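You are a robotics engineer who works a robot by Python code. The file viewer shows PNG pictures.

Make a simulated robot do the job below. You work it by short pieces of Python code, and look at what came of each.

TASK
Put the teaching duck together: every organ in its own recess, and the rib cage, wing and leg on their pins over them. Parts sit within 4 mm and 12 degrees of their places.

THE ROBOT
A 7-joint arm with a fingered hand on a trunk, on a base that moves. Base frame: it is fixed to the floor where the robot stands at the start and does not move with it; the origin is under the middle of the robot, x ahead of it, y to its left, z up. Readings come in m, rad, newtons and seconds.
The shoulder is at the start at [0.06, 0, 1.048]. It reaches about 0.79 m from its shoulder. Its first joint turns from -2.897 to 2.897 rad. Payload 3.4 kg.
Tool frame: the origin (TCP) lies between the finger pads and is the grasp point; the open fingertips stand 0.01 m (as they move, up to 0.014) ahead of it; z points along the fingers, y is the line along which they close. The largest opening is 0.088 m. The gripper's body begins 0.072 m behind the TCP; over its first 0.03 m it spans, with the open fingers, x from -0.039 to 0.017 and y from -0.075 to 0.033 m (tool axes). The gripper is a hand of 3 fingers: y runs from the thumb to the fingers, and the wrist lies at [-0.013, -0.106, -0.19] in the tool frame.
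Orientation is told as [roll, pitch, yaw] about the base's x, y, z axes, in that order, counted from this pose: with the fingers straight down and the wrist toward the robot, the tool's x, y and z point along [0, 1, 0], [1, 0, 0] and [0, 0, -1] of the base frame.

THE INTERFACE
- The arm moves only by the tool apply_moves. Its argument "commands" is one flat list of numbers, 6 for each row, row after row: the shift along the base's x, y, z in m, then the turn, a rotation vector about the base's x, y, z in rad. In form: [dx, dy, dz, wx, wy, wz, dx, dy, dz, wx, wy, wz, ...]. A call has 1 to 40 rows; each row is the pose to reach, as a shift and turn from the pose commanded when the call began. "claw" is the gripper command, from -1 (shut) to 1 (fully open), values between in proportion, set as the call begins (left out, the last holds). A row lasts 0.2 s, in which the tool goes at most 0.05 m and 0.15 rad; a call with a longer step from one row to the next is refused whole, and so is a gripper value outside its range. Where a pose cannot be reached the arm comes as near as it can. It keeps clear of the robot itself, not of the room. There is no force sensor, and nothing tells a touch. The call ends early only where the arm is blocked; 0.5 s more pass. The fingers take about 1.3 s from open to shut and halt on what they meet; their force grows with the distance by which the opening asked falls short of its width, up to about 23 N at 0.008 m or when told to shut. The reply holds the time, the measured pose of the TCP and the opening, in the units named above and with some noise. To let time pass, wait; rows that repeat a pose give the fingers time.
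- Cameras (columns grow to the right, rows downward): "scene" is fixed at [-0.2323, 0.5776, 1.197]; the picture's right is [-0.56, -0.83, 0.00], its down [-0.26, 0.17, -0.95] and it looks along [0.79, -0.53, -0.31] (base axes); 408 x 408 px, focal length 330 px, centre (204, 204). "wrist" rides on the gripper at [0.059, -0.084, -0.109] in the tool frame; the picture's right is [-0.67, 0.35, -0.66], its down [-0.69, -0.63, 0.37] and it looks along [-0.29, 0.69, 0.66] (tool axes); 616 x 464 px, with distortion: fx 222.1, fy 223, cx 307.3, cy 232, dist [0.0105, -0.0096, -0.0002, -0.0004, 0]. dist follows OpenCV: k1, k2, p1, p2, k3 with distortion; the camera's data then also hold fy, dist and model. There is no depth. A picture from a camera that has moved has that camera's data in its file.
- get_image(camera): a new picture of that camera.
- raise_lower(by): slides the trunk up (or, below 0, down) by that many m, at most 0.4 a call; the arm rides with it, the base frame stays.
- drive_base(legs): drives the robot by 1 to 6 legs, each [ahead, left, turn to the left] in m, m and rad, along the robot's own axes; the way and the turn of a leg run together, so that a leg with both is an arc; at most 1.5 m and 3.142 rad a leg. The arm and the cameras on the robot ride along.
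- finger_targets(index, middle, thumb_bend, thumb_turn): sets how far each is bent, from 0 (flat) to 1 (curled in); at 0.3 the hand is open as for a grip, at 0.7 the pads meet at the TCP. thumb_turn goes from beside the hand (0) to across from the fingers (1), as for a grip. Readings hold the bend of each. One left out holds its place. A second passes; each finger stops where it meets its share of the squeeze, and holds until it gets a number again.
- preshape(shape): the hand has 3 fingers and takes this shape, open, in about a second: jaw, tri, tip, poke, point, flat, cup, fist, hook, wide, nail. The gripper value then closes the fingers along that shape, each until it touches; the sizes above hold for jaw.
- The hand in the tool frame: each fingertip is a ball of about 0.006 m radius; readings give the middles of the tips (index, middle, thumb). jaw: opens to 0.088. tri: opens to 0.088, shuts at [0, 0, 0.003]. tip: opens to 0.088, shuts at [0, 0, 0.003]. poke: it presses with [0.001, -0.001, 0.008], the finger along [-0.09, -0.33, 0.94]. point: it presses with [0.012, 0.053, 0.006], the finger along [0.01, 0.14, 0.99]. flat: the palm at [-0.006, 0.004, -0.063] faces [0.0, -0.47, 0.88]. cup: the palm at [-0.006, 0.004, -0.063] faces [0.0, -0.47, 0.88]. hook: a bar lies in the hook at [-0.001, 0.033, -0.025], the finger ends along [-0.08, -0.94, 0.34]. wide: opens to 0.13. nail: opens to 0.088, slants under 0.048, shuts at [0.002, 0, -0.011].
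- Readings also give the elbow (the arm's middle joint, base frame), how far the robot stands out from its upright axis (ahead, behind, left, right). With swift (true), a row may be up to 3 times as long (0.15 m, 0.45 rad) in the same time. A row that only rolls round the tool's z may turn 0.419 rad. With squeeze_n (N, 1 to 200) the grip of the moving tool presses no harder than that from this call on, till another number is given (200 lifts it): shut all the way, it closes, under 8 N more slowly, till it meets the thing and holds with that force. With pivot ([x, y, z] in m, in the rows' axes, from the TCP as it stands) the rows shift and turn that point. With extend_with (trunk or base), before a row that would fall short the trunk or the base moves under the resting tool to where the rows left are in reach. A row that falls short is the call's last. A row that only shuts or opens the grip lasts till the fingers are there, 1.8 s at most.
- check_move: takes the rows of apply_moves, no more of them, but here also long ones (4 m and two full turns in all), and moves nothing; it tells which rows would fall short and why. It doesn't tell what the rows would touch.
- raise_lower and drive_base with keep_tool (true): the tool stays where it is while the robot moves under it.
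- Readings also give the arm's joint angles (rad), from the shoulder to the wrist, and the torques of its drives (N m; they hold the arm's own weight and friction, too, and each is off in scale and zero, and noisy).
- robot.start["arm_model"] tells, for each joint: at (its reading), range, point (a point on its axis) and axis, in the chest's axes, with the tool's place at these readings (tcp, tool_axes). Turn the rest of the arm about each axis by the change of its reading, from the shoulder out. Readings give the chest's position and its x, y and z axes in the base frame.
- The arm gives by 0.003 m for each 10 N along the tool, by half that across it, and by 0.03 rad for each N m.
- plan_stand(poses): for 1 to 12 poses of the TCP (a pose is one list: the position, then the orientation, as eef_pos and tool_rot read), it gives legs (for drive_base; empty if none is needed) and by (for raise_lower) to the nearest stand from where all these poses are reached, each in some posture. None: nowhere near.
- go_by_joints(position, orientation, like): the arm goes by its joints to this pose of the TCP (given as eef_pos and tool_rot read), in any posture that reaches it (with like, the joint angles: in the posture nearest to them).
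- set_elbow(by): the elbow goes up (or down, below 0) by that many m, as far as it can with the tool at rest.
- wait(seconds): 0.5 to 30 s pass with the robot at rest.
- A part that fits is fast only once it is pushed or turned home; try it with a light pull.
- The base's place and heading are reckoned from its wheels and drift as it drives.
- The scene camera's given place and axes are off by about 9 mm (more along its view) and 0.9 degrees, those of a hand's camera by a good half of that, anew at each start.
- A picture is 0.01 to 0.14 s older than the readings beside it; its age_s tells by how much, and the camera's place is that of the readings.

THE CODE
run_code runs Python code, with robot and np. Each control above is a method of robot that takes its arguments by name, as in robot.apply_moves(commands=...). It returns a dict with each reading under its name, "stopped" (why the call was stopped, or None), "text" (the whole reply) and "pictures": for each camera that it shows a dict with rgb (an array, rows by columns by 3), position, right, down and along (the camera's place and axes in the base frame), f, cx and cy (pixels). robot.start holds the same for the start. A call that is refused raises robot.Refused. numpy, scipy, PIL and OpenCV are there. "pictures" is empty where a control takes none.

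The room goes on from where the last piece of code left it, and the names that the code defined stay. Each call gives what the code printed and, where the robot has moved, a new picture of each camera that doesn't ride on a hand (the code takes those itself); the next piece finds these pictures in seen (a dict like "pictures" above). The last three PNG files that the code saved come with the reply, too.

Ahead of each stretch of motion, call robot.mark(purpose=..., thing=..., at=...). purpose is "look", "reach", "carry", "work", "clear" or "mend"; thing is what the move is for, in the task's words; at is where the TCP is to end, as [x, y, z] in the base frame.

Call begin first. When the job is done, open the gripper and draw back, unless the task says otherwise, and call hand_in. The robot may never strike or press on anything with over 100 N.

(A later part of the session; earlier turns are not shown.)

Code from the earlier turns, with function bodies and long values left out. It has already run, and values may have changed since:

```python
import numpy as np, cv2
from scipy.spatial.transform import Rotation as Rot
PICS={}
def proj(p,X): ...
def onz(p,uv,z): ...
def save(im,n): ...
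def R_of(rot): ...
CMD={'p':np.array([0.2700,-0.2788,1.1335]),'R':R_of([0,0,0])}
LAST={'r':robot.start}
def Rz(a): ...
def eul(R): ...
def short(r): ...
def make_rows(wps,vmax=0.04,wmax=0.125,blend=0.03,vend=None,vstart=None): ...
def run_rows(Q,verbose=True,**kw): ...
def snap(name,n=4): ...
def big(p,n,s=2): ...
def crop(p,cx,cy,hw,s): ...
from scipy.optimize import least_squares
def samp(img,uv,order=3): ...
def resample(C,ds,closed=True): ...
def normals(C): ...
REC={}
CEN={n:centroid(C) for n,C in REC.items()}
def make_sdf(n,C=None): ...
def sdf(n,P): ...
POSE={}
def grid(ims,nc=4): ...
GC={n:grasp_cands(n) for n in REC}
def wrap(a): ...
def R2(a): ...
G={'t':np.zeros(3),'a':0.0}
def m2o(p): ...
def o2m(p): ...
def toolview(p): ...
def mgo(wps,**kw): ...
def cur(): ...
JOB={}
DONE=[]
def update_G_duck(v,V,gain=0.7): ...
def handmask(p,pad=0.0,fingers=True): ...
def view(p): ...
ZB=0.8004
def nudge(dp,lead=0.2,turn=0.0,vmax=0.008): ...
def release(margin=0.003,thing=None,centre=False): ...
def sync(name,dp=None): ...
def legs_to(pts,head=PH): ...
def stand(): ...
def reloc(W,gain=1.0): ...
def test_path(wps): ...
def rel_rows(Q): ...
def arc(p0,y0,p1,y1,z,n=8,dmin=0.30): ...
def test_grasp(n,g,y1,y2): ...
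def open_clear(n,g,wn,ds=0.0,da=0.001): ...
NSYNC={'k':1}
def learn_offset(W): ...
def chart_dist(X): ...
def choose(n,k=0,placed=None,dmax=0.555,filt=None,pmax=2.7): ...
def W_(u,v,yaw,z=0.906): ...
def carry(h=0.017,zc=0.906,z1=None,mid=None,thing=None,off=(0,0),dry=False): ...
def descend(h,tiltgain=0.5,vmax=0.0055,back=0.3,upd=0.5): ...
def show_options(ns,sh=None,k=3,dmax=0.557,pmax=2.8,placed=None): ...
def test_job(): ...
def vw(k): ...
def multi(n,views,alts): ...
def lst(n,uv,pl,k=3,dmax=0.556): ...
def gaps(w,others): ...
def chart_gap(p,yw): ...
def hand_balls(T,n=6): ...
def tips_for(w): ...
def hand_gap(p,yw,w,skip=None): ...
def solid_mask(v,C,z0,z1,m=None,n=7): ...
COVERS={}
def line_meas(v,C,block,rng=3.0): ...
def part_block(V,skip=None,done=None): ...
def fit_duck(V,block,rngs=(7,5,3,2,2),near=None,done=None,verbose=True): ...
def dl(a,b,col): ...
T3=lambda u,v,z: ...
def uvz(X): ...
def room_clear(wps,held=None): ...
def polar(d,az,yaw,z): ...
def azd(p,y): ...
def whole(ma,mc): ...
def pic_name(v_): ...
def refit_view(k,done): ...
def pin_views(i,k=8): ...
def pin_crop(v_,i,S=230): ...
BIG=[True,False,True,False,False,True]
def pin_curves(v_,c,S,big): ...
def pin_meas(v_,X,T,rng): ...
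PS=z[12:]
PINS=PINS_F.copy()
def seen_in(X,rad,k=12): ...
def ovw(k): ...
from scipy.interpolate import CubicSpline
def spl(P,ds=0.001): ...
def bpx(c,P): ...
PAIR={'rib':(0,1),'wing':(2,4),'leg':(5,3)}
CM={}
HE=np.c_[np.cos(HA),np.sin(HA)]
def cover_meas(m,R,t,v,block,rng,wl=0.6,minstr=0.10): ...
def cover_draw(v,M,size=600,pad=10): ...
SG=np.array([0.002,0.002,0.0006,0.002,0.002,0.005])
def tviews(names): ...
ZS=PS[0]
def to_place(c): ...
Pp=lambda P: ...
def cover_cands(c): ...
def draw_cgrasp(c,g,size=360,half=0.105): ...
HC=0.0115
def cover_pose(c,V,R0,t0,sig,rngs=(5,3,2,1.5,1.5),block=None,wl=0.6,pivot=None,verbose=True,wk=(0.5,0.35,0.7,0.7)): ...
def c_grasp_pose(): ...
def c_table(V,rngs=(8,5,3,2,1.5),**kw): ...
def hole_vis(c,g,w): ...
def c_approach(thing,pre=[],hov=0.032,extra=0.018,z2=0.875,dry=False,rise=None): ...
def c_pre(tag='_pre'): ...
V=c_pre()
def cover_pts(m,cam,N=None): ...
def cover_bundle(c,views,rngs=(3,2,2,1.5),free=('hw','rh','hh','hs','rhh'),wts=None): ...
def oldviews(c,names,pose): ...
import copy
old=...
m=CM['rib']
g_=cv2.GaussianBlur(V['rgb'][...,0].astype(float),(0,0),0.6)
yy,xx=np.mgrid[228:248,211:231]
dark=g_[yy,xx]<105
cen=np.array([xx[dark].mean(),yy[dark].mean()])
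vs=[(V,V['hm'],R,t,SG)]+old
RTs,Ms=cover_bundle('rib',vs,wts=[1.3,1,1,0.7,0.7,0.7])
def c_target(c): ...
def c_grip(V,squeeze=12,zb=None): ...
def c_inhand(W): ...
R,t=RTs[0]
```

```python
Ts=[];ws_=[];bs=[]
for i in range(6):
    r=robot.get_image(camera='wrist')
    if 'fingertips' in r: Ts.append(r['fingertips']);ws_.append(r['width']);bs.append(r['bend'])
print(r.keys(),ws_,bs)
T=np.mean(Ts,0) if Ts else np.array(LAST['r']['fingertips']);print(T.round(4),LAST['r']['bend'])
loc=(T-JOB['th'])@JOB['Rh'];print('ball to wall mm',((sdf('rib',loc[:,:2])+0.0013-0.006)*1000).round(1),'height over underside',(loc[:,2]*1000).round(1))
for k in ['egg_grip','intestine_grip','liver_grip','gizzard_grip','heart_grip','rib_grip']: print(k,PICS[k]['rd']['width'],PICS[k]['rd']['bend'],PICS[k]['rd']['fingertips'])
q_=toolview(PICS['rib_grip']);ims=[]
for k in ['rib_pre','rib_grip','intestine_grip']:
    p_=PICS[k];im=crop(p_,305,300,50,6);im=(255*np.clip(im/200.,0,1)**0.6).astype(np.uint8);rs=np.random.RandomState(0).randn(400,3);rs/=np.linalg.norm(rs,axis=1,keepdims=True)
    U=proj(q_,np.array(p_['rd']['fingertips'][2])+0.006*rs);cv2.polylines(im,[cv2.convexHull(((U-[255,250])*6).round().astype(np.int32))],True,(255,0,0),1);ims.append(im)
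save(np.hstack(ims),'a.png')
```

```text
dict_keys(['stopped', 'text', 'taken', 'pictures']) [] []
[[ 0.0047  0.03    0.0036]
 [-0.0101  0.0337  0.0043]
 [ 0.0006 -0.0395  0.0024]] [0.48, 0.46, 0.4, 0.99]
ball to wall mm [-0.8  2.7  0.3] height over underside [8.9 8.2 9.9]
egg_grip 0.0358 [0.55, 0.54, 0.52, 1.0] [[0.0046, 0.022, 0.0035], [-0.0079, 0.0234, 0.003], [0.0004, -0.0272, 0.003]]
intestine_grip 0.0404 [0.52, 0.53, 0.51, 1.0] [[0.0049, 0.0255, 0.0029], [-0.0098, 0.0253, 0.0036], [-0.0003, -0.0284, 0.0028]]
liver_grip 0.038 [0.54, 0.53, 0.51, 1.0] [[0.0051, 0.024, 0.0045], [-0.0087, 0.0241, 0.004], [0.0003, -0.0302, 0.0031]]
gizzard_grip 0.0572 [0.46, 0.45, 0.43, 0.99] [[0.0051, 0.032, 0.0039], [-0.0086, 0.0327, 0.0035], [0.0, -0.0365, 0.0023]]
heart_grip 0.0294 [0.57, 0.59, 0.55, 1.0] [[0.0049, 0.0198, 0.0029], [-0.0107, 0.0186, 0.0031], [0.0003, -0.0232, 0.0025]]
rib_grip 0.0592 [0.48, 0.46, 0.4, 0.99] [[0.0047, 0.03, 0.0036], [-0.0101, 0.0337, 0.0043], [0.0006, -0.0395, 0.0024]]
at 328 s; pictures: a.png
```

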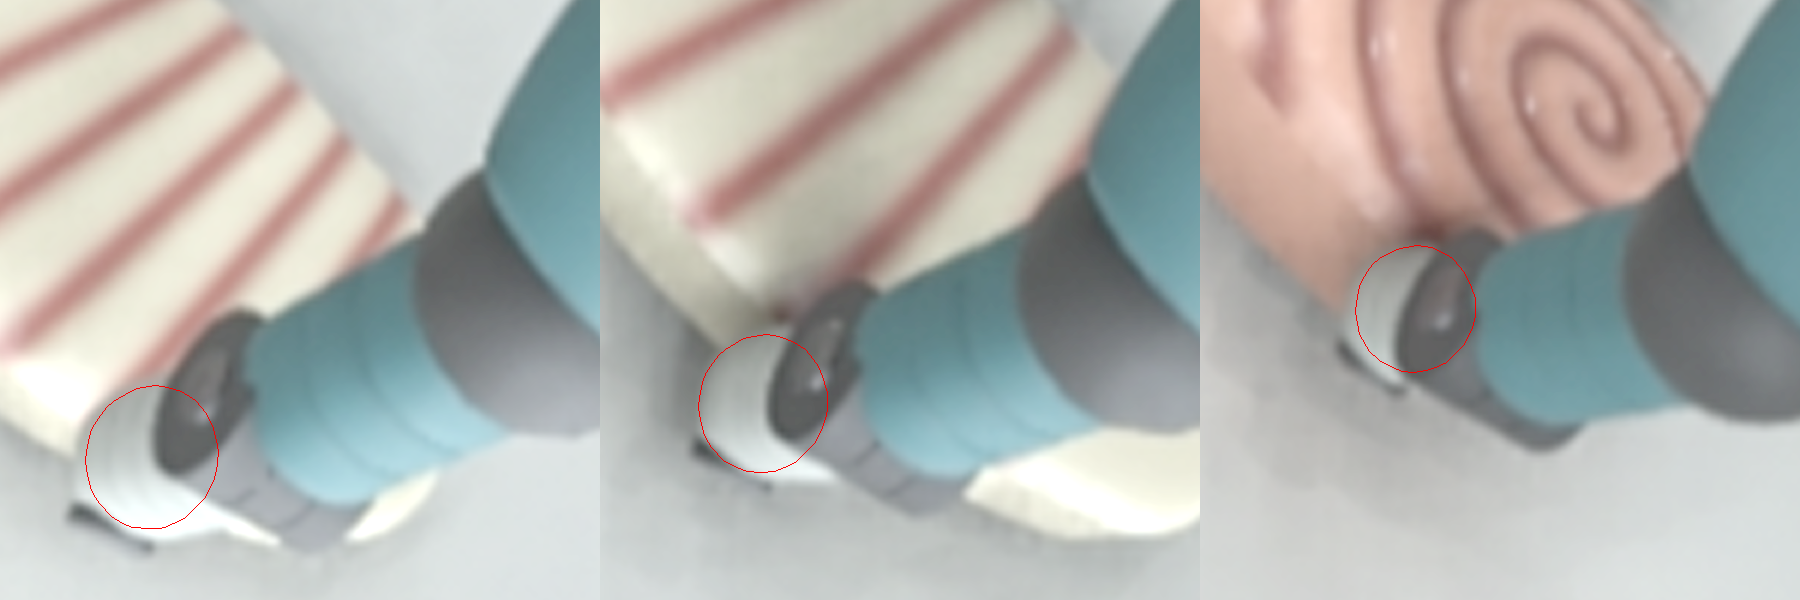

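```python
def c_place_pose(h,yref):
    c=JOB['n'];th,tp=c_target(c);Rh,t_=JOB['Rh'],JOB['th'];R0_=R_of([0,0,0])@Rh;a=np.arctan2(R0_[1,0]-R0_[0,1],R0_[0,0]+R0_[1,1]);yw=yref+wrap(th-a-yref)
    return np.r_[tp,ZS+h]-R_of([0,0,yw])@t_,yw
def c_refit(V,sig=(0.002,0.002,0.0012,0.04,0.04,0.04),block=None,starts=((0,0,0),(0.0015,0,0),(-0.0015,0,0),(0,0.025,0),(0,-0.025,0),(0,0,0.03),(0,0,-0.03)),wl=0.6):
    c=JOB['n'];pt,Rt=V['T'];R0,t0=Rt@JOB['Rh'],Rt@JOB['th']+pt;best=None
    for dy,da,db in starts:
        Rd=Rz(da)@Rot.from_rotvec(Rt[:,1]*db).as_matrix();o=cover_pose(c,V,Rd@R0,Rd@(t0-pt)+pt+Rt[:,1]*dy,sig,(4,3,2,1.5),block=block,pivot=pt,verbose=False,wl=wl)
        if best is None or o[2]['score']>best[2]['score']: best=o
    R,t,M=cover_pose(c,V,best[0],best[1],sig,(1.5,1.5),block=block,pivot=pt,wl=wl)
    Rh,th=Rt.T@R,Rt.T@(t-pt);print('change in the hand (tool axes) mm',((th-JOB['th'])*1000).round(1),'deg',np.degrees(Rot.from_matrix(Rh@JOB['Rh'].T).as_rotvec()).round(1))
    return Rh,th,M
robot.mark(purpose='carry',thing='rib cage',at=m2o(c_place_pose(0,JOB['y2'])[0]).tolist())
p0,e0=cur();r=mgo([(p0+[0,0,0.012],e0)],vmax=0.005,vstart=0.002,vend=0.005);print(r['fingertips'],r['bend'])
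V=view(snap('rib_lift'));Rh,th,M=c_refit(V);save(cover_draw(V,M,900),'b.png')
```

```text
3 rows t=328.8 pos=[0.4782, -0.6763, 0.8237] rot=[-0.002, 0.0, 0.295] w=0.0529 stopped=None q=[1.159, 1.136, -0.234, 1.175, -2.091, -1.045, 1.065] err [-1.6279  0.6864 -0.3759]
[[0.0054, 0.0291, 0.003], [-0.0095, 0.029, 0.0029], [0.0002, -0.0347, 0.0026]] [0.49, 0.49, 0.44, 0.99]
rib fit d mm [-0.02 -0.01  0.02] deg [0.01 0.01 0.01] grow -0.07 sd [0.32 0.11 0.42 0.3  0.43 0.3 ] ['0.20/185', '0.10/91', '0.20/20', '-'] score 238
change in the hand (tool axes) mm [0.4 0.7 0. ] deg [0.1 0.3 0.1]
at 329 s; pictures: scene, b.png
```

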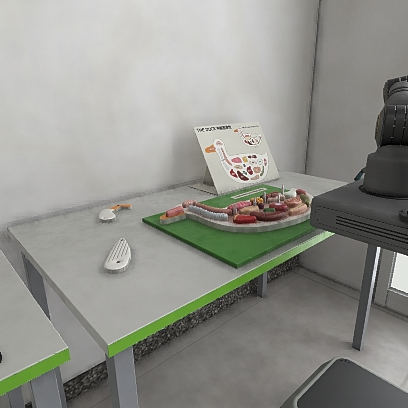

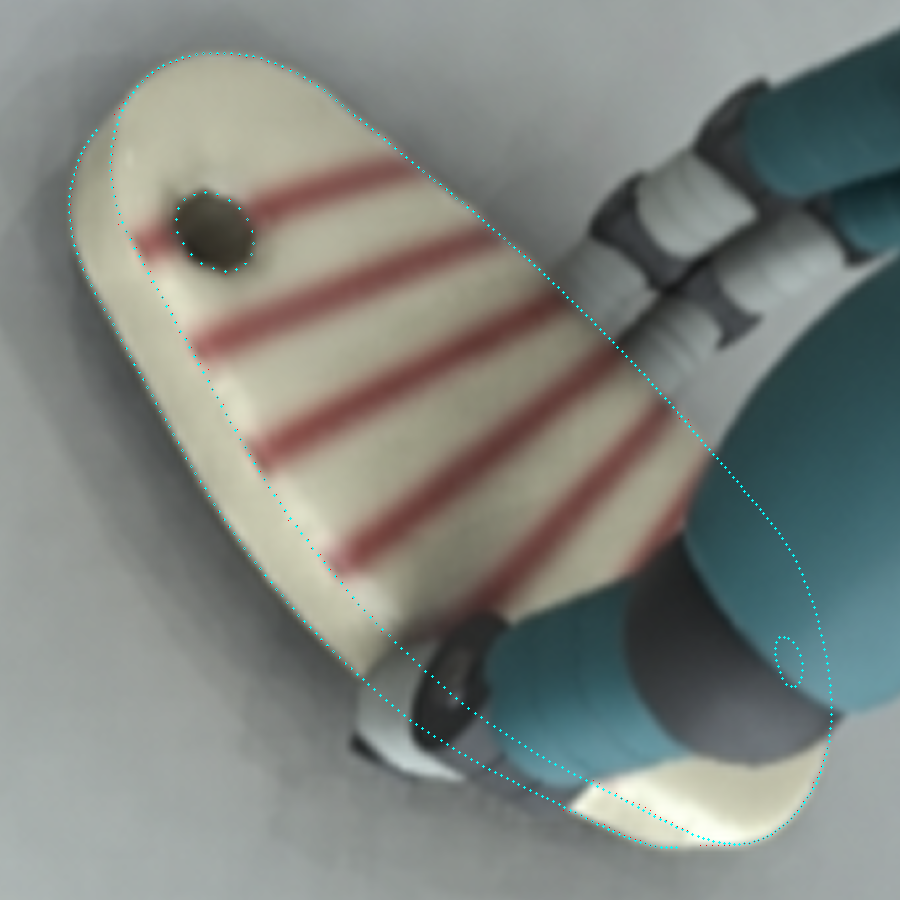

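```python
JOB['Rh'],JOB['th']=Rh,th
def c_clear(wps):
    """least height of the held cover's underside and the fingertips over pins and placed things that they pass"""
    c=JOB['n'];Q=make_rows([(m2o(p),[e[0],e[1],e[2]+G['a']]) for p,e in wps],blend=0.025);p0,e0=cur();Q=np.vstack([np.r_[CMD['p'],e0+[0,0,G['a']]],Q])
    Q=np.stack([np.interp(np.arange(0,len(Q)-0.99,0.25),np.arange(len(Q)),Q[:,k]) for k in range(6)],1);o={}
    for q in Q:
        Rt=Rz(-G['a'])@R_of(q[3:]);pt=o2m(q[:3]);R,t=Rt@JOB['Rh'],Rt@JOB['th']+pt;L=(np.c_[PINS,np.full(6,0.870)]-t)@R
        o['pins']=min(o.get('pins',1),np.maximum(np.minimum(sdf(c,L[:,:2]),0.03)-0.016,-L[:,2]).min())
        X=np.c_[CM[c]['C'][::4],0*CM[c]['C'][::4,0]]@R.T+t
        for k in CM:
            if k!=c:
                ce,th_,top=(CEN[k],0,ZS+0.016) if k in DONE else (POSE[k][:2],POSE[k][2],ZB+0.016)
                o[k]=min(o.get(k,1),np.maximum(sdf(k,(X[:,:2]-ce)@R2(th_))-0.012,X[:,2]-top).min())
        o['organs']=min(o.get('organs',1),np.maximum(np.min(np.linalg.norm(X[:,None,:2]-PBH[None],axis=2),axis=1)-0.03,X[:,2]-0.852).min())
    return {k:round(float(d)*1000,1) for k,d in o.items()}
PBH=np.vstack([REC[k][::12] for k in REC])
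def c_carry(thing,mid=None,h=0.024,zc=0.908,z1=0.895,off=(0,0),dry=False,mark=True):
    c=JOB['n'];p0,e0=cur();p,yw=c_place_pose(h,JOB['y2']);JOB['y2']=yw;fin=p-[0,0,h];p=p+np.r_[off,0]
    mid=arc(p0,e0[2],p,yw,zc) if mid is None else mid
    wps=[(np.r_[p0[:2],z1],[0,0,e0[2]])]+mid+[(np.r_[p[:2],zc+0.004],[0,0,yw]),(p,[0,0,yw])]
    cl=c_clear(wps);rc=room_clear(wps,c);print('clearances mm',cl,rc)
    if min(cl.values())<3 or rc['chart']<12 or rc['wall']<10: raise RuntimeError('path too near')
    k=test_path(wps+[(fin,[0,0,yw])])
    if not k.startswith('every row'): print(k);raise RuntimeError('not in reach')
    if dry: return
    if mark: robot.mark(purpose='carry',thing=thing,at=m2o(fin).tolist())
    r=mgo(wps,blend=0.025,vend=0.004,check=False);print(r['fingertips'],'elbow',r['elbow']);return r
def c_hover(tag,refit=True,drngs=(7,5,3,2,2),W=None,box=None,**kw):
    c=JOB['n'];m=CM[c];W=W or snap(c+tag);V=view(W)
    if refit: JOB['Rh'],JOB['th'],M=c_refit(V,**kw)
    pt,Rt=V['T'];R,t=Rt@JOB['Rh'],Rt@JOB['th']+pt;bl=part_block(V);mk=np.zeros((464,616),np.uint8)
    for z in (0,0.005,0.011,0.014): cv2.fillPoly(mk,[proj(V,np.c_[m['C'],np.full(len(m['C']),z)]@R.T+t).round().astype(np.int32)],255)
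    bl|=cv2.dilate(mk,np.ones((5,5),np.uint8));v,X,Ed=fit_duck(V,bl,drngs);pt,Rt=v['T'];R,t=Rt@JOB['Rh'],Rt@JOB['th']+pt
    Hb=np.c_[m['H'],[0,0]]@R.T+t;th,tp=c_target(c)
    print('holes - pins mm',((Hb[:,:2]-PINS[list(PAIR[c])])*1000).round(2).tolist(),'underside over the shoulders mm',((Hb[:,2]-ZS)*1000).round(1),'turn deg %.2f'%np.degrees(wrap(np.arctan2(R[1,0]-R[0,1],R[0,0]+R[1,1])-th)),'tilt',np.degrees(R[:2,2]).round(1))
    JOB.update(v=v,V=V,bl=bl);M=cover_meas(m,R,t,v,V['hm'],1.5);U=M['U'];lo=np.maximum(U.min(0)-35,0).astype(int);hi=np.minimum(U.max(0)+35,[615,463]).astype(int);s=4
    im=cv2.resize(v['rgb'],None,fx=s,fy=s,interpolation=cv2.INTER_CUBIC);im=(255*(im/255.)**0.85).astype(np.uint8);P=lambda u:tuple(((u+0.5)*s-0.5).round().astype(int).tolist())
    for u in U[M['vis']]: cv2.circle(im,P(u),1,(0,255,255),-1)
    for i in range(6):
        X_=pin_curves(v,PINS[i],PS,BIG[i])[0];D=X_[0]-v['position']
        if D@np.array(v['along'])/np.linalg.norm(D)>0.45:
            for u in proj(v,X_): cv2.circle(im,P(u),1,(255,255,0),-1)
    if X is not None:
        for u in proj(v,X).reshape(-1,2): cv2.circle(im,P(u),1,(0,0,255),-1)
    save(im[lo[1]*s:hi[1]*s,lo[0]*s:hi[0]*s],'b.png');return v
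c_carry('rib cage',off=(-0.003,0.001),mark=False,z1=0.893,zc=0.906)
v=c_hover('_hover',drngs=(12,8,5,3,2,2));big(PICS['rib_hover'],'a.png')
```

```text
clearances mm {'pins': 6.3, 'wing': 76.2, 'leg': 44.3, 'organs': 24.2} {'chart': 183, 'by': 0, 'wall': 372, 'console': 644}
21 rows t=333.9 pos=[0.5433, -0.0789, 0.8912] rot=[0.001, -0.001, 0.048] w=0.0528 stopped=None q=[-1.22, 0.524, -0.824, 2.304, -0.072, -0.079, 0.724] err [-1.8808  0.5946  1.1339]
[[0.0054, 0.0291, 0.003], [-0.0095, 0.029, 0.0029], [0.0002, -0.0347, 0.0026]] elbow [0.2451, -0.1114, 1.3249]
rib fit d mm [-0.02  0.    0.03] deg [ 0.01 -0.02  0.01] grow -0.02 sd [0.33 0.11 0.43 0.34 0.41 0.3 ] ['0.20/182', '0.10/89', '0.25/20', '-'] score 232
change in the hand (tool axes) mm [-0.2 -0.  -0. ] deg [-0.1 -0.6  0.2]
duck fit: d mm [ 2.3   1.48 -0.14] mrad [0.  0.3 2. ] bias 0.00 0.02 med 0.05 mm 0 131 sd [0.19 0.16 0.37 1.43 1.41 1.34]
holes - pins mm [[-2.6, 2.92], [-2.29, 2.9]] underside over the shoulders mm [24.8 24.8] turn deg 0.17 tilt [ 0.1 -0. ]
at 334 s; pictures: scene, b.png, a.png
```

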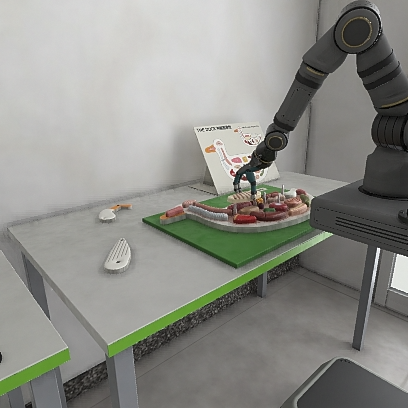

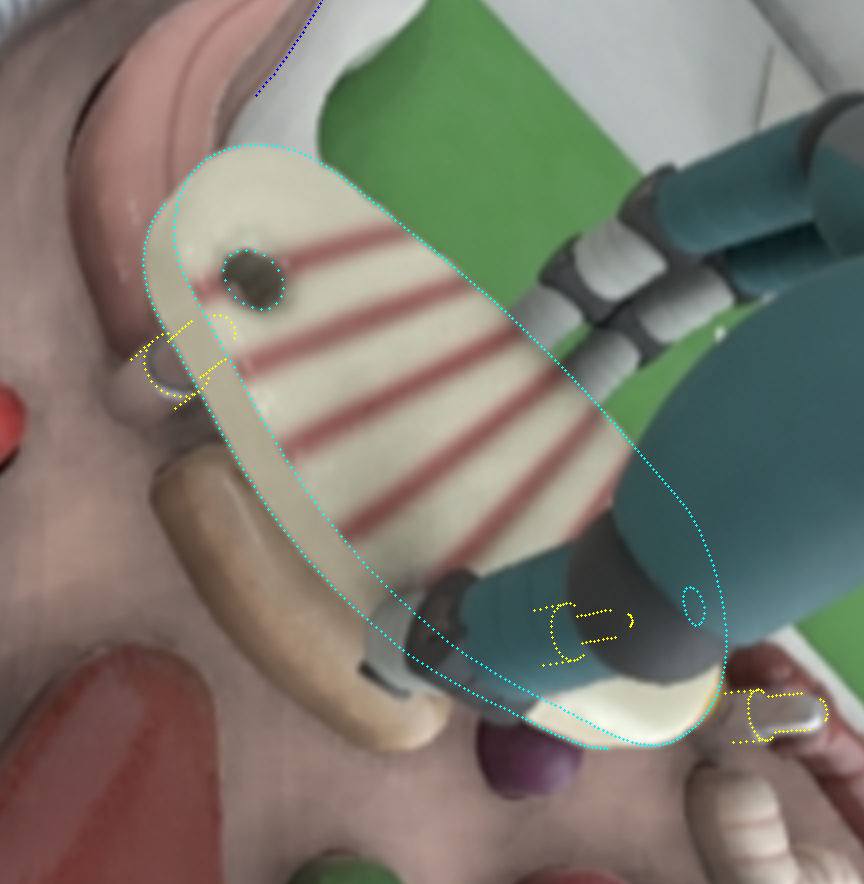

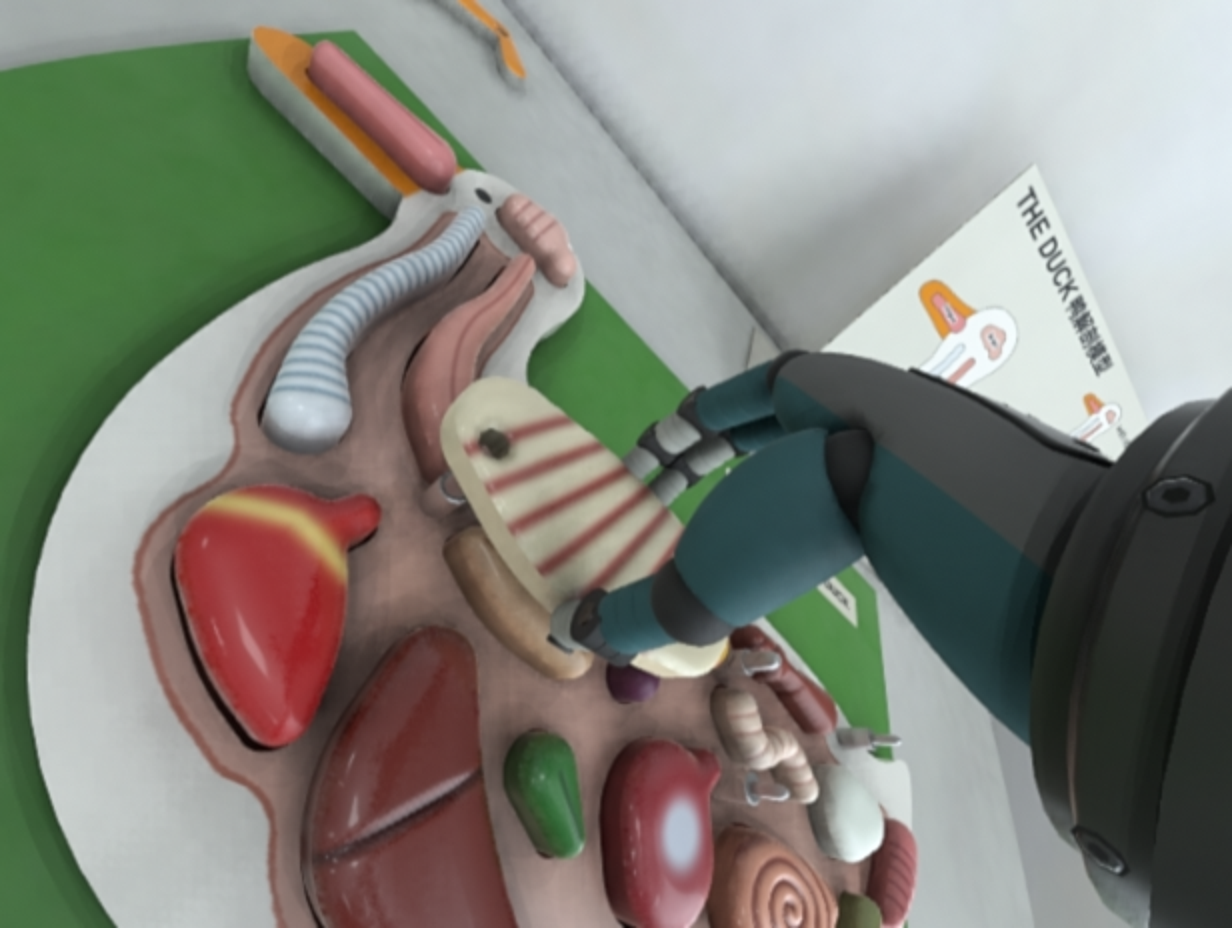

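```python
def c_descend(h,tiltgain=0.0,vmax=0.005,upd=0.5,lead=0.12,bias=(0,0)):
    c=JOB['n'];m=CM[c];v=JOB['v'];pt,Rt=v['T'];R,t=Rt@JOB['Rh'],Rt@JOB['th']+pt;th,tp=c_target(c)
    if upd: update_G_duck(JOB['v'],JOB['V'],upd)
    rv=Rot.from_matrix(Rz(th)@R.T).as_rotvec();rv[:2]*=tiltgain;Rd=Rot.from_rotvec(rv).as_matrix();Hb=np.c_[m['H'],[0,0]]@(Rd@R).T
    t2=np.r_[PINS[list(PAIR[c])].mean(0)-Hb[:,:2].mean(0)+bias,ZS+h-Hb[:,2].min()];dp=t2-Rd@Rt@JOB['th']-pt
    p0,e0=cur();e1=eul(Rd@R_of(e0));e1[2]=e0[2]+wrap(e1[2]-e0[2]);print('shift mm',(dp*1000).round(2),'turn deg',np.degrees(rv).round(2))
    N=max(2,int(np.ceil(abs(dp[2])/vmax))+1);fz=np.r_[lead,np.linspace(lead,1,N)[1:]]
    Q=np.array([np.r_[m2o(p0+dp*[1,1,f]),e1+[0,0,G['a']]] for f in fz]);k=robot.check_move(commands=rel_rows(Q))['text']
    if not k.startswith('every row'): print(k);raise RuntimeError('not in reach')
    r=run_rows(Q);print(r['fingertips']);return r
c_descend(0.0188,upd=0.7,lead=0.3)
v=c_hover('_low',refit=True,drngs=(4,3,2,2),starts=((0,0,0),))
```

```text
G [0.0037 0.0036 0.0008] -0.014
shift mm [ 2.45 -2.92 -5.98] turn deg [-0.   -0.   -0.17]
3 rows t=334.9 pos=[0.5459, -0.0821, 0.8851] rot=[0.001, 0.0, 0.038] w=0.0528 stopped=None q=[-1.19, 0.541, -0.805, 2.3, -0.07, -0.094, 0.73] err [-1.6904  0.3471  1.0187]
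[[0.0054, 0.0291, 0.003], [-0.0095, 0.029, 0.0029], [0.0002, -0.0347, 0.0026]]
rib fit d mm [ 0.01 -0.01 -0.02] deg [-0.   -0.01 -0.01] grow -0.01 sd [0.33 0.11 0.43 0.35 0.41 0.3 ] ['0.20/185', '0.10/90', '0.20/20', '-'] score 229
change in the hand (tool axes) mm [-0.   0.1  0.1] deg [-0.1 -0.   0. ]
duck fit: d mm [ 0.09 -0.42  0.35] mrad [0.3 0.2 0.3] bias 0.00 0.06 med 0.07 mm 0 147 sd [0.17 0.15 0.32 1.19 1.39 1.06]
holes - pins mm [[0.67, -1.07], [0.03, -1.28]] underside over the shoulders mm [19.3 19.3] turn deg -0.37 tilt [-0. -0.]
at 335 s; pictures: scene, b.png
```

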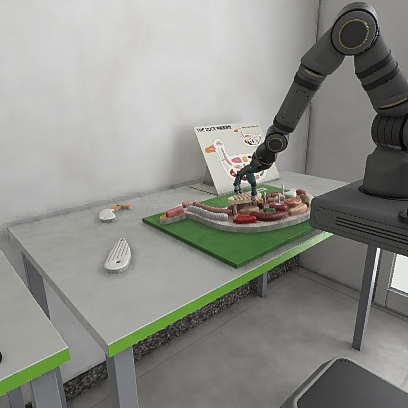

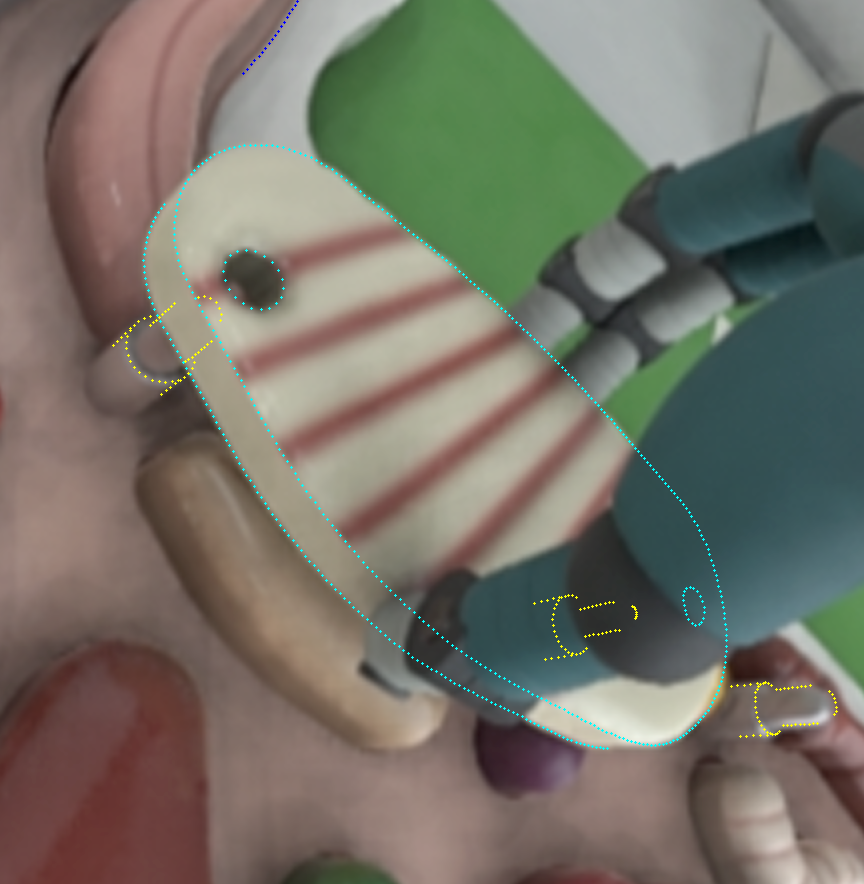

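```python
c_descend(0.0105,upd=0.3,lead=0.05,vmax=0.004)
v=c_hover('_in',refit=True,drngs=(4,3,2,2))
```

```text
G [0.0037 0.0038 0.0007] -0.0141
shift mm [-0.35  1.19 -8.82] turn deg [-0.    0.    0.37]
4 rows t=336.0 pos=[0.546, -0.0817, 0.8753] rot=[0.003, -0.003, 0.047] w=0.0528 stopped=None q=[-1.162, 0.572, -0.771, 2.295, -0.068, -0.124, 0.735] err [-1.2549 -0.4463  0.0382]
[[0.0054, 0.0291, 0.003], [-0.0095, 0.029, 0.0029], [0.0002, -0.0347, 0.0026]]
rib fit d mm [ 0.01 -0.01 -0.02] deg [0.   0.02 0.02] grow -0.04 sd [0.33 0.11 0.43 0.33 0.44 0.3 ] ['0.30/187', '0.10/90', '0.20/20', '-'] score 219
change in the hand (tool axes) mm [0.1 0.  0.2] deg [-0.1  0.5 -0.1]
duck fit: d mm [0.03 0.23 0.08] mrad [-0.3  0.4  1.4] bias 0.00 0.04 med 0.07 mm 0 133 sd [0.18 0.14 0.32 1.27 1.38 1.28]
holes - pins mm [[0.05, -0.21], [0.53, -0.2]] underside over the shoulders mm [10.1  9.2] turn deg 0.26 tilt [-0.2 -0.5]
at 336 s; pictures: scene, b.png
```

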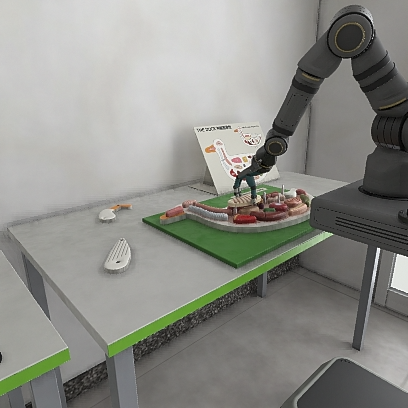

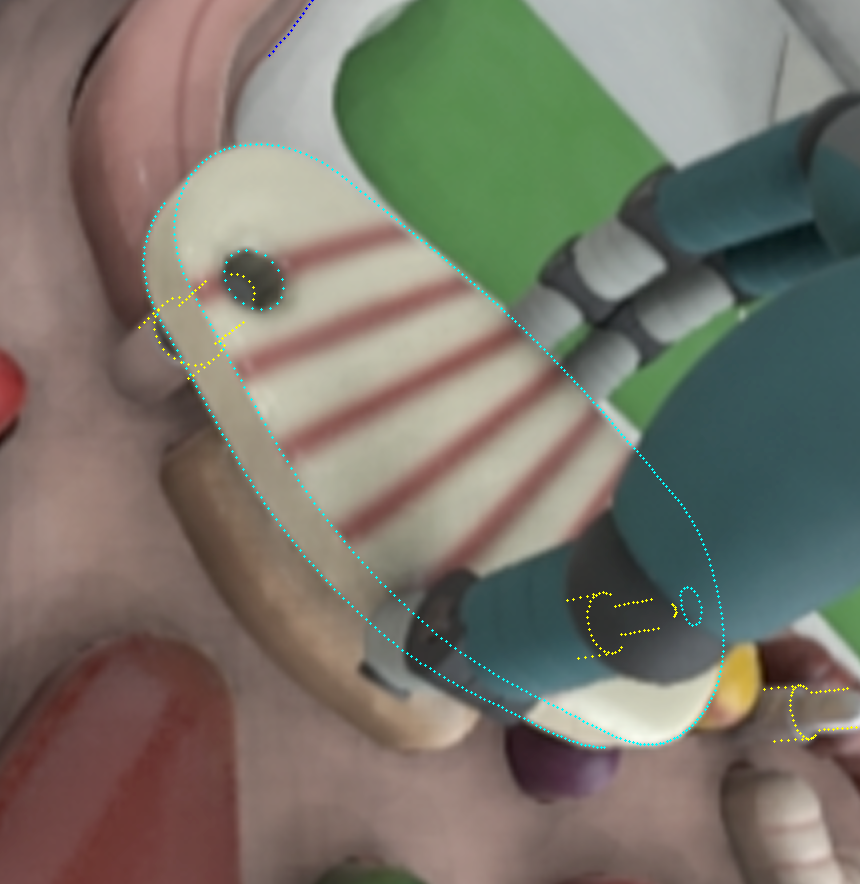

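```python
nudge([-0.0002,0.0001,-0.0104],lead=0.3,vmax=0.005)
v=c_hover('_seat',refit=True,drngs=(4,3,2,2));print(LAST['r']['fingertips'])
```

```text
3 rows t=337.0 pos=[0.5451, -0.0811, 0.8677] rot=[0.001, -0.003, 0.047] w=0.0525 stopped=None q=[-1.143, 0.607, -0.745, 2.288, -0.059, -0.15, 0.744] err [-1.9564  0.0509  2.8382]
rib fit d mm [-0.05  0.    0.06] deg [0.05 0.01 0.04] grow -0.09 sd [0.33 0.13 0.43 0.34 0.41 0.33] ['0.20/188', '0.10/90', '0.55/14', '-'] score 231
change in the hand (tool axes) mm [ 0.1 -0.2  0. ] deg [ 0.4  0.2 -0. ]
duck fit: d mm [-0.29 -0.62 -0.62] mrad [-0.3  0.8  0.4] bias 0.00 -0.02 med 0.03 mm 0 143 sd [0.17 0.14 0.34 1.26 1.41 1.14]
holes - pins mm [[-0.82, 0.05], [-0.39, 0.06]] underside over the shoulders mm [ 0.9 -0.2] turn deg 0.24 tilt [ 0.2 -0.6]
[[0.0054, 0.0291, 0.003], [-0.0095, 0.029, 0.0029], [0.0002, -0.0347, 0.0026]]
at 337 s; pictures: scene, b.png
```

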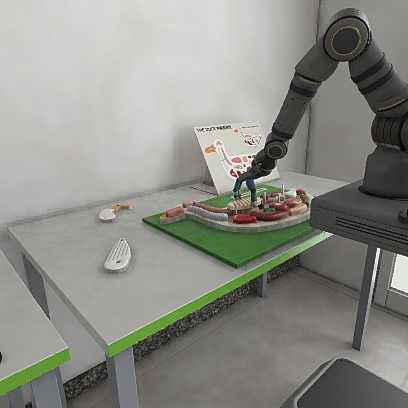

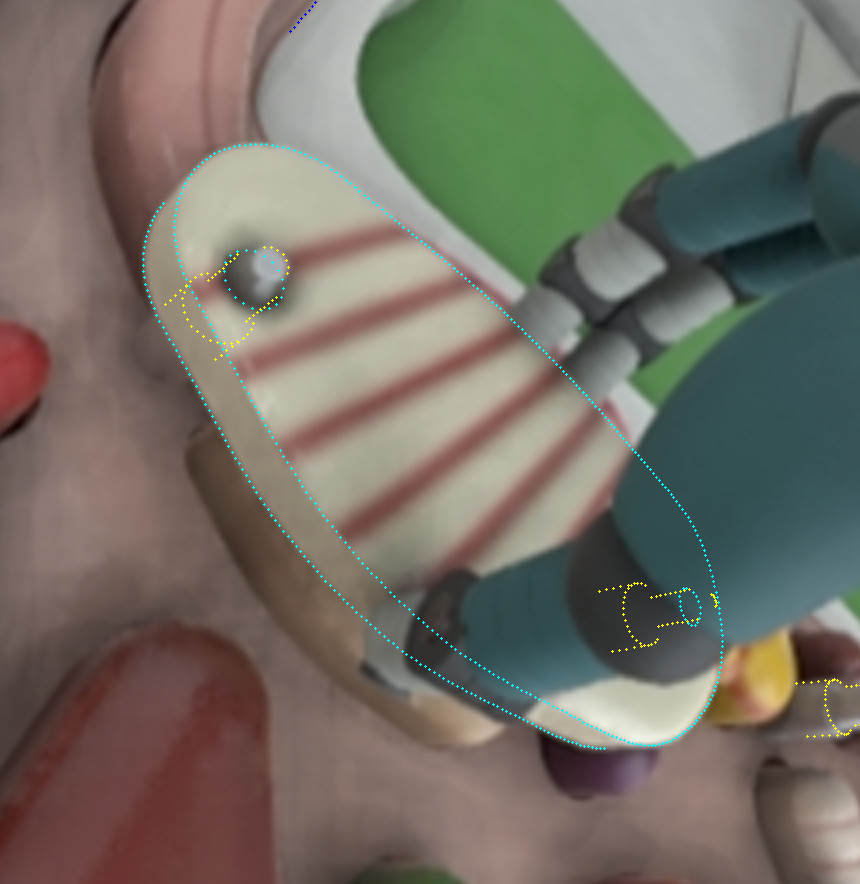

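```python
def c_seat(c,v,block=None):
    th,tp=c_target(c);R,t,M=cover_pose(c,v,Rz(th),np.r_[tp,ZS],(0.002,0.002,0.002,0.03,0.03,0.02),(3,2,1.5,1.5),block=block,verbose=False);Hb=np.c_[CM[c]['H'],[0,0]]@R.T+t
    print(c,'seat: holes - pins mm',((Hb[:,:2]-PINS[list(PAIR[c])])*1000).round(1).tolist(),'over shoulders mm',((Hb[:,2]-ZS)*1000).round(1),'tilt',np.degrees(R[:2,2]).round(1),'sd',(np.sqrt(np.diag(M['cov']))[:3]*1000).round(2));return M
def c_release(thing,margin=0.0035):
    c=JOB['n'];release(margin=margin,thing=thing);th,tp=c_target(c);COVERS[c]=(CM[c]['C']@R2(th).T+tp,ZS,ZS+0.015)
    V=view(snap(c+'_rel'));v,_,_=fit_duck(V,part_block(V),(3,2,2));M=c_seat(c,v);save(cover_draw(v,M,800),'c.png');return v
v=c_release('rib cage')
for uv in [(-0.16,-0.03),(-0.15,-0.05),(-0.18,-0.05)]: lst('wing',uv,DONE,k=1)
```

```text
t=338.2 pos=[0.5449, -0.0816, 0.8674] rot=[0.003, -0.003, 0.047] w=0.0711 stopped=None q=[-1.14, 0.607, -0.744, 2.29, -0.061, -0.154, 0.744]
[[0.0049, 0.0409, 0.0034], [-0.0098, 0.0411, 0.0025], [0.0004, -0.0419, 0.0031]]
duck fit: d mm [-0.31 -0.01 -0.48] mrad [-0.2  0.7  0.1] bias 0.00 0.01 med 0.06 mm 0 135 sd [0.17 0.14 0.32 1.25 1.39 1.22]
rib seat: holes - pins mm [[-0.8, -0.3], [-0.3, -0.3]] over shoulders mm [-0.5 -1.3] tilt [ 0.2 -0.4] sd [0.34 0.13 0.44]
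(-0.16, -0.03) wing cost 1.5 (0.6) al 0.14 w 0.052 yaws 1.03 0.14 wrist 0.403 0.351 clear 0.0265
(-0.15, -0.05) wing cost 1.5 (0.6) al 0.14 w 0.052 yaws 1.03 0.14 wrist 0.408 0.330 clear 0.0265
(-0.18, -0.05) wing cost 1.5 (0.6) al 0.14 w 0.052 yaws 1.03 0.14 wrist 0.431 0.352 clear 0.0265
at 338 s; pictures: scene, c.png
```

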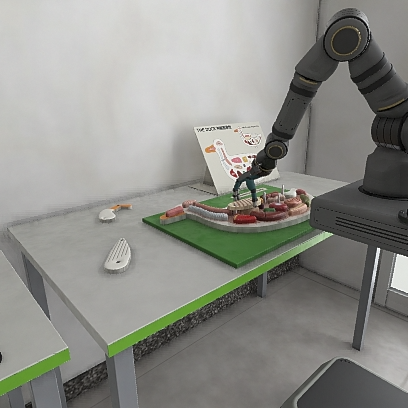

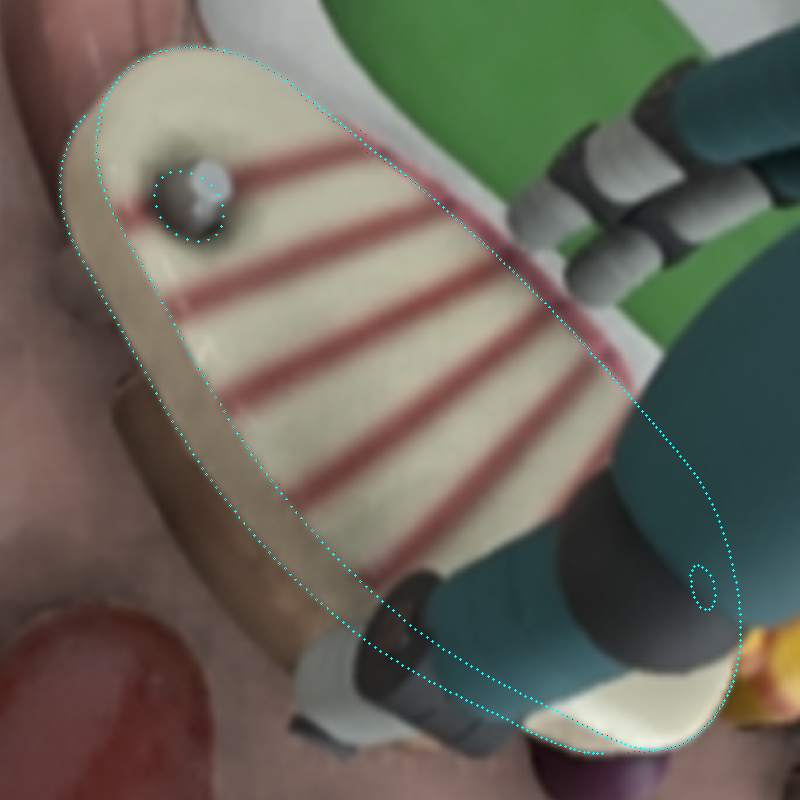

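```python
p0,e0=cur();tgt=(-0.16,-0.03)
mgo([(p0+[0,0,0.045],e0)],vmax=0.03,vend=0.01)
W=snap('rib_done')
robot.mark(purpose='reach',thing='wing',at=m2o(np.r_[POSE['wing'][:2],ZB+HC]).tolist())
r=robot.drive_base(legs=legs_to([tgt]));LAST['r']=r;print(short(r),r['stopped'])
W=sync('drive7');NSYNC['k']=1;v=reloc(W,0.8);print(stand());big(PICS['rib_done'],'b.png')
```

```text
3 rows t=339.3 pos=[0.5455, -0.0816, 0.9098] rot=[0.003, -0.003, 0.047] w=0.071 stopped=None q=[-1.267, 0.457, -0.892, 2.309, -0.077, -0.023, 0.686] err [-1.5564 -0.4491 -0.0618]
t=341.0 pos=[0.5727, 0.1285, 0.911] rot=[0.005, -0.003, 0.047] w=0.071 stopped=None q=[-1.264, 0.456, -0.892, 2.311, -0.079, -0.024, 0.684] None
too few rim points
G [0.0037 0.0038 0.0007] -0.0141
(array([-0.1602, -0.0279]), np.float64(0.1381), 1.1119)
at 341 s; pictures: scene, c.png, b.png
```

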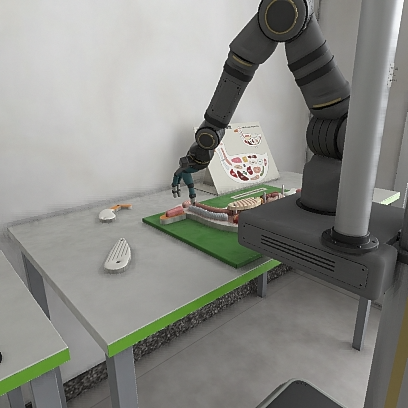

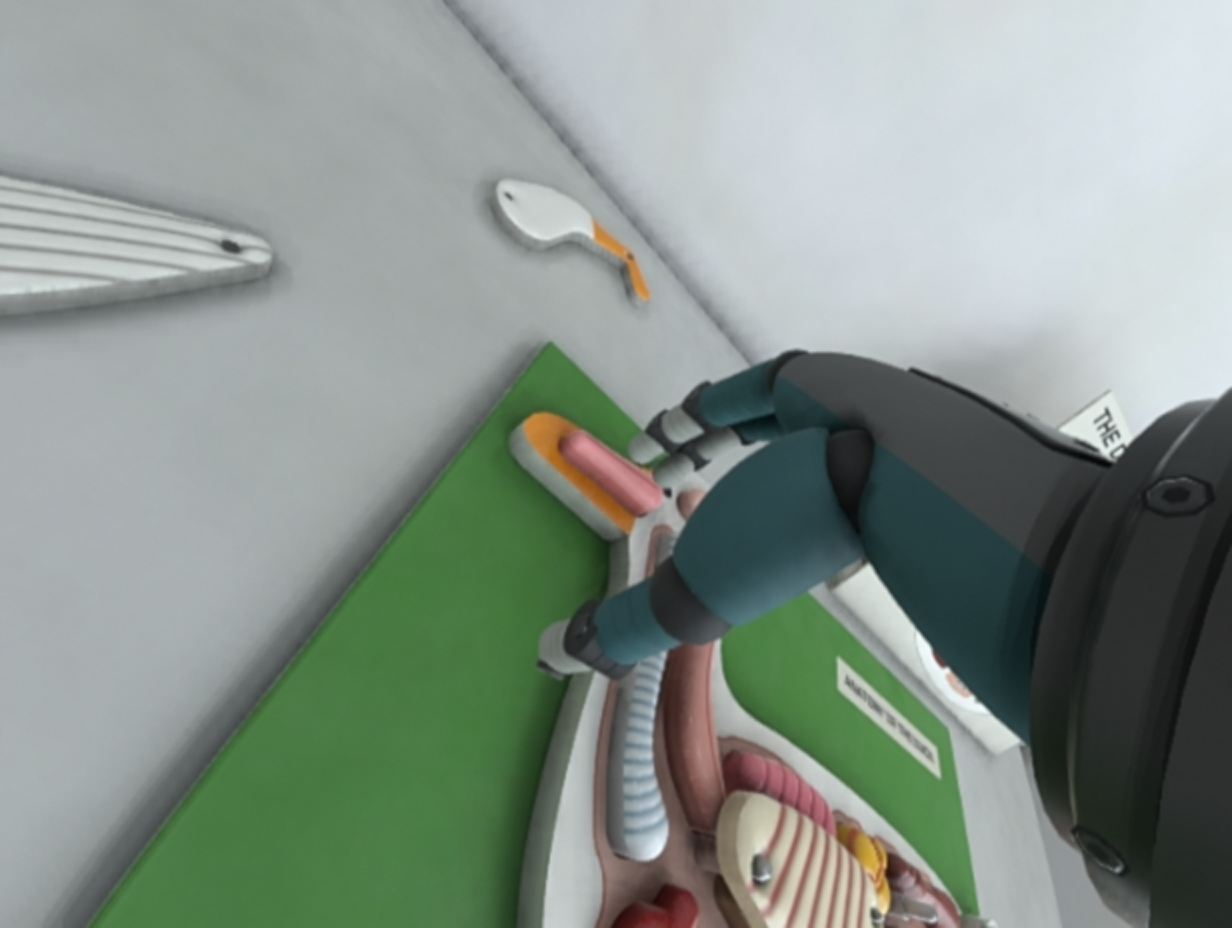

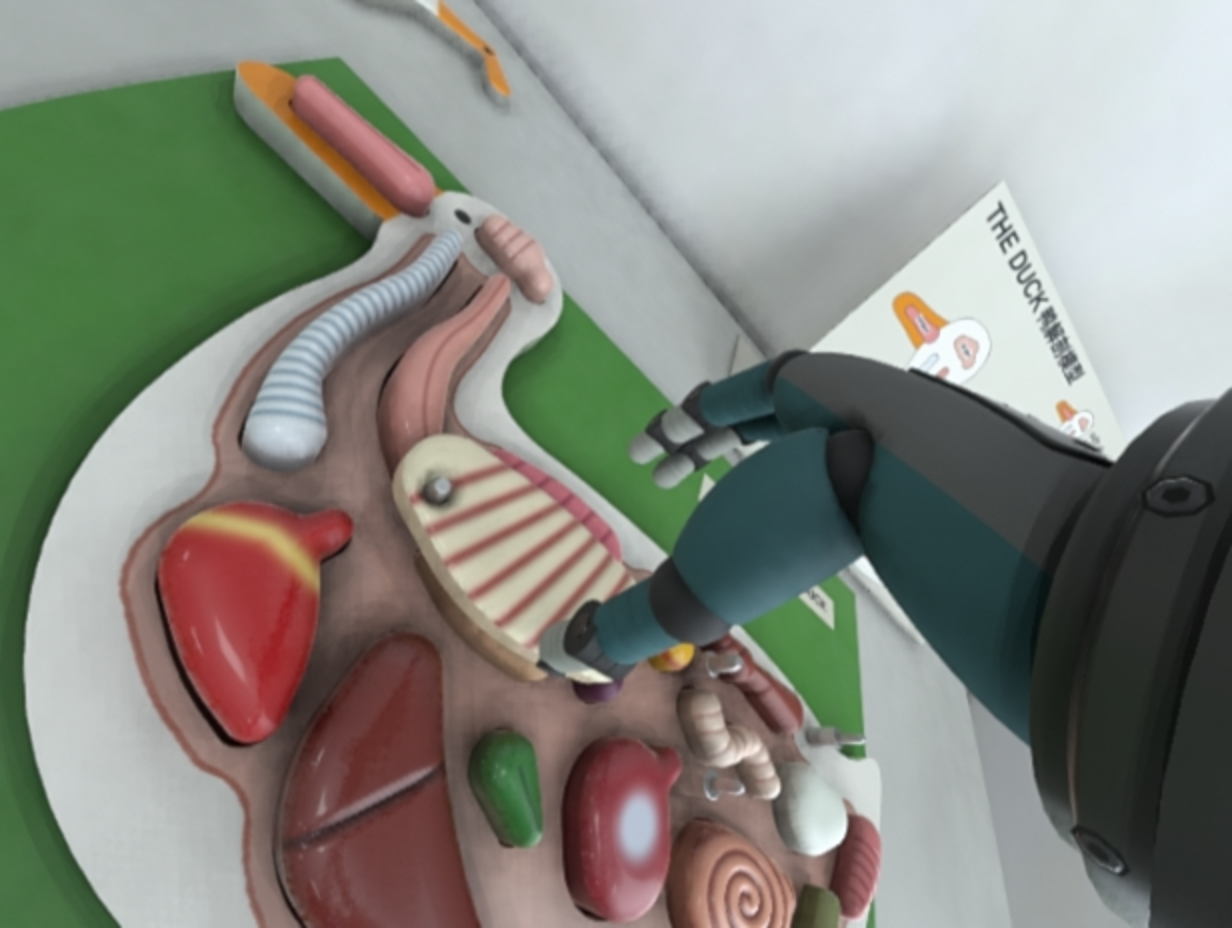

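```python
V=view(PICS['drive7']);v,_,_=fit_duck(V,part_block(V),(5,4,3,2,2))
if 'sd' in v and v['sd'][:2].max()<0.0012: update_G_duck(v,V,0.8)
V7=view(PICS['drive7']);choose('wing',filt=lambda o:abs(o[1]['al']-0.14)<0.05);R,t,M=c_table(V7,rngs=(8,5,3,2));save(cover_draw(V7,M,700),'c.png')
p,yw=c_grasp_pose();p0,e0=cur();tv=toolview(PICS['drive7']);hm=handmask(PICS['drive7'])
for f in (0.3,0.4,0.5,0.6,0.7):
    pm=p0+(p+[0,0,0.06]-p0)*f;ym=e0[2]+(yw-e0[2])*f;X=(np.c_[CM['wing']['C'],np.full(len(CM['wing']['C']),0.011)]@R.T+t-pm)@R_of([0,0,ym]);U=proj(tv,X)
    print(f,((U[:,0]>4)&(U[:,1]>4)&(U[:,0]<611)&(U[:,1]<459)&(samp(hm,U,0)==0)).mean().round(2),U.min(0).round(),U.max(0).round())
q=np.r_[CEN['wing']+JOB['g']['c'],ZS+HC];y2=JOB['y2']
print(test_path([(p+[0,0,0.05],[0,0,yw]),(p,[0,0,yw]),(p+[0,0,0.08],[0,0,yw])]+arc(p,yw,q,y2,0.91)+[(q+[0,0,0.04],[0,0,y2]),(q,[0,0,y2])])[:200])
```

```text
duck fit: d mm [-0.82 -0.92 -0.15] mrad [-0.   0.   1.2] bias 0.00 -0.02 med 0.07 mm 0 86 sd [0.51 0.42 0.47 1.43 1.41 2.28]
G [0.0042 0.0051 0.0008] -0.0151
wing al 0.14 s 0.000 |c| 0.001 w 0.052 cost 0.6 dif 0.0005 yaws 1.03 0.14 wrist 0.40 0.35 clear 0.0265 [-0.04 -0.04 -0.08] {'pin': 0.0265}
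wing fit d mm [-1.49 -0.78  0.  ] deg [ 0.03 -0.01 -0.12] grow 0.16 sd [0.36 0.36 0.49 0.11 0.11 0.21] ['0.40/164', '0.40/87', '-', '0.20/20'] score 165
0.3 0.85 [-29.  91.] [238. 181.]
0.4 1.0 [ 25. 107.] [261. 197.]
0.5 1.0 [ 70. 124.] [280. 215.]
0.6 1.0 [106. 142.] [297. 235.]
0.7 1.0 [134. 160.] [311. 257.]
every row is in reach
fingertips at the last pose, as now bent (base frame): [[0.629, -0.228, 0.861], [0.63, -0.243, 0.861], [0.547, -0.243, 0.861]]
at 341 s; pictures: scene, c.png
```

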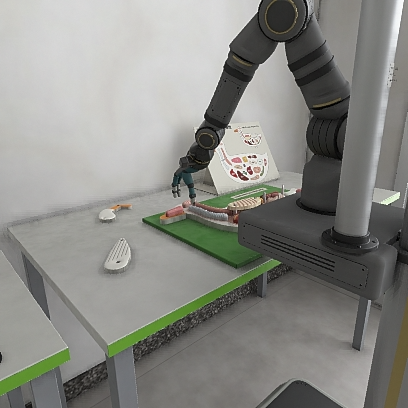

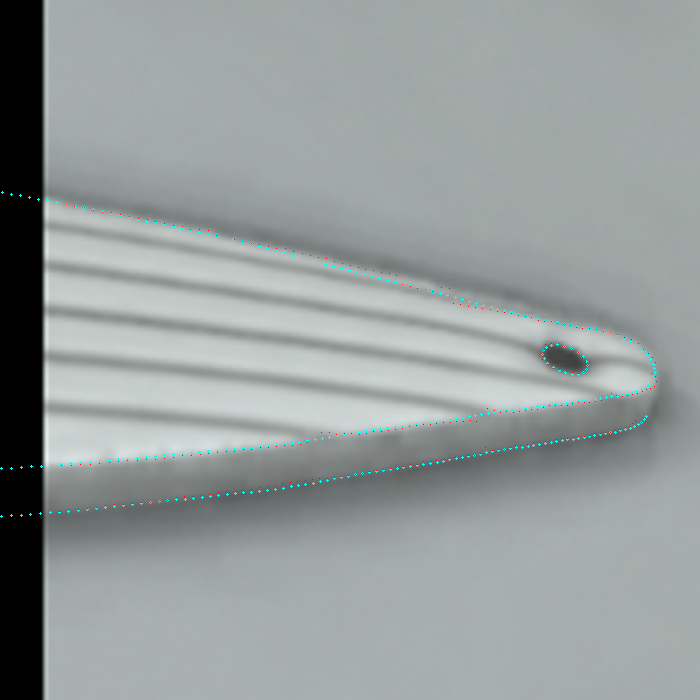

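```python
f=0.62;pm=p0+(p+[0,0,0.06]-p0)*f;ym=e0[2]+(yw-e0[2])*f
robot.mark(purpose='reach',thing='wing',at=m2o(p).tolist())
mgo([(pm,[0,0,ym])],vend=0.012)
W=snap('wing_way');learn_offset(W);Vw=view(W);R,t,M=c_table(Vw,rngs=(6,4,3,2));TW=(R,t);save(cover_draw(Vw,M,900),'c.png')
c_approach('wing',z2=0.865)
V=c_pre()
```

```text
7 rows t=342.9 pos=[0.5479, 0.2681, 0.8866] rot=[-0.005, 0.0, 0.649] w=0.071 stopped=None q=[-0.841, 0.518, -0.25, 2.08, -0.382, -0.094, 0.534] err [-0.1572  2.0297 -0.7171]
aim offset mm [ 0.8  2.1 -0.2]
wing fit d mm [-0.74 -0.47  0.09] deg [0.04 0.   0.17] grow 0.26 sd [0.15 0.2  0.32 0.11 0.11 0.11] ['0.40/387', '0.20/175', '0.65/20', '0.20/20'] score 403
clearances mm {} {'chart': 505, 'by': 4, 'wall': 248, 'console': 248}
6 rows t=344.5 pos=[0.5314, 0.3491, 0.8434] rot=[-0.007, 0.002, 1.017] w=0.071 stopped=None q=[-0.579, 0.764, 0.138, 1.812, -0.637, -0.073, 0.408] err [-0.5071 -0.6234 -1.296 ]
aim offset mm [ 0.7 -0.6 -1.2]
wing fit d mm [ 1.11 -1.33  0.07] deg [ 0.06  0.02 -0.2 ] grow 0.35 sd [0.17 0.15 0.3  0.11 0.11 0.1 ] ['0.50/272', '0.20/105', '0.60/20', '0.65/20'] score 268
at 344 s; pictures: scene, c.png, a.png, b.png
```

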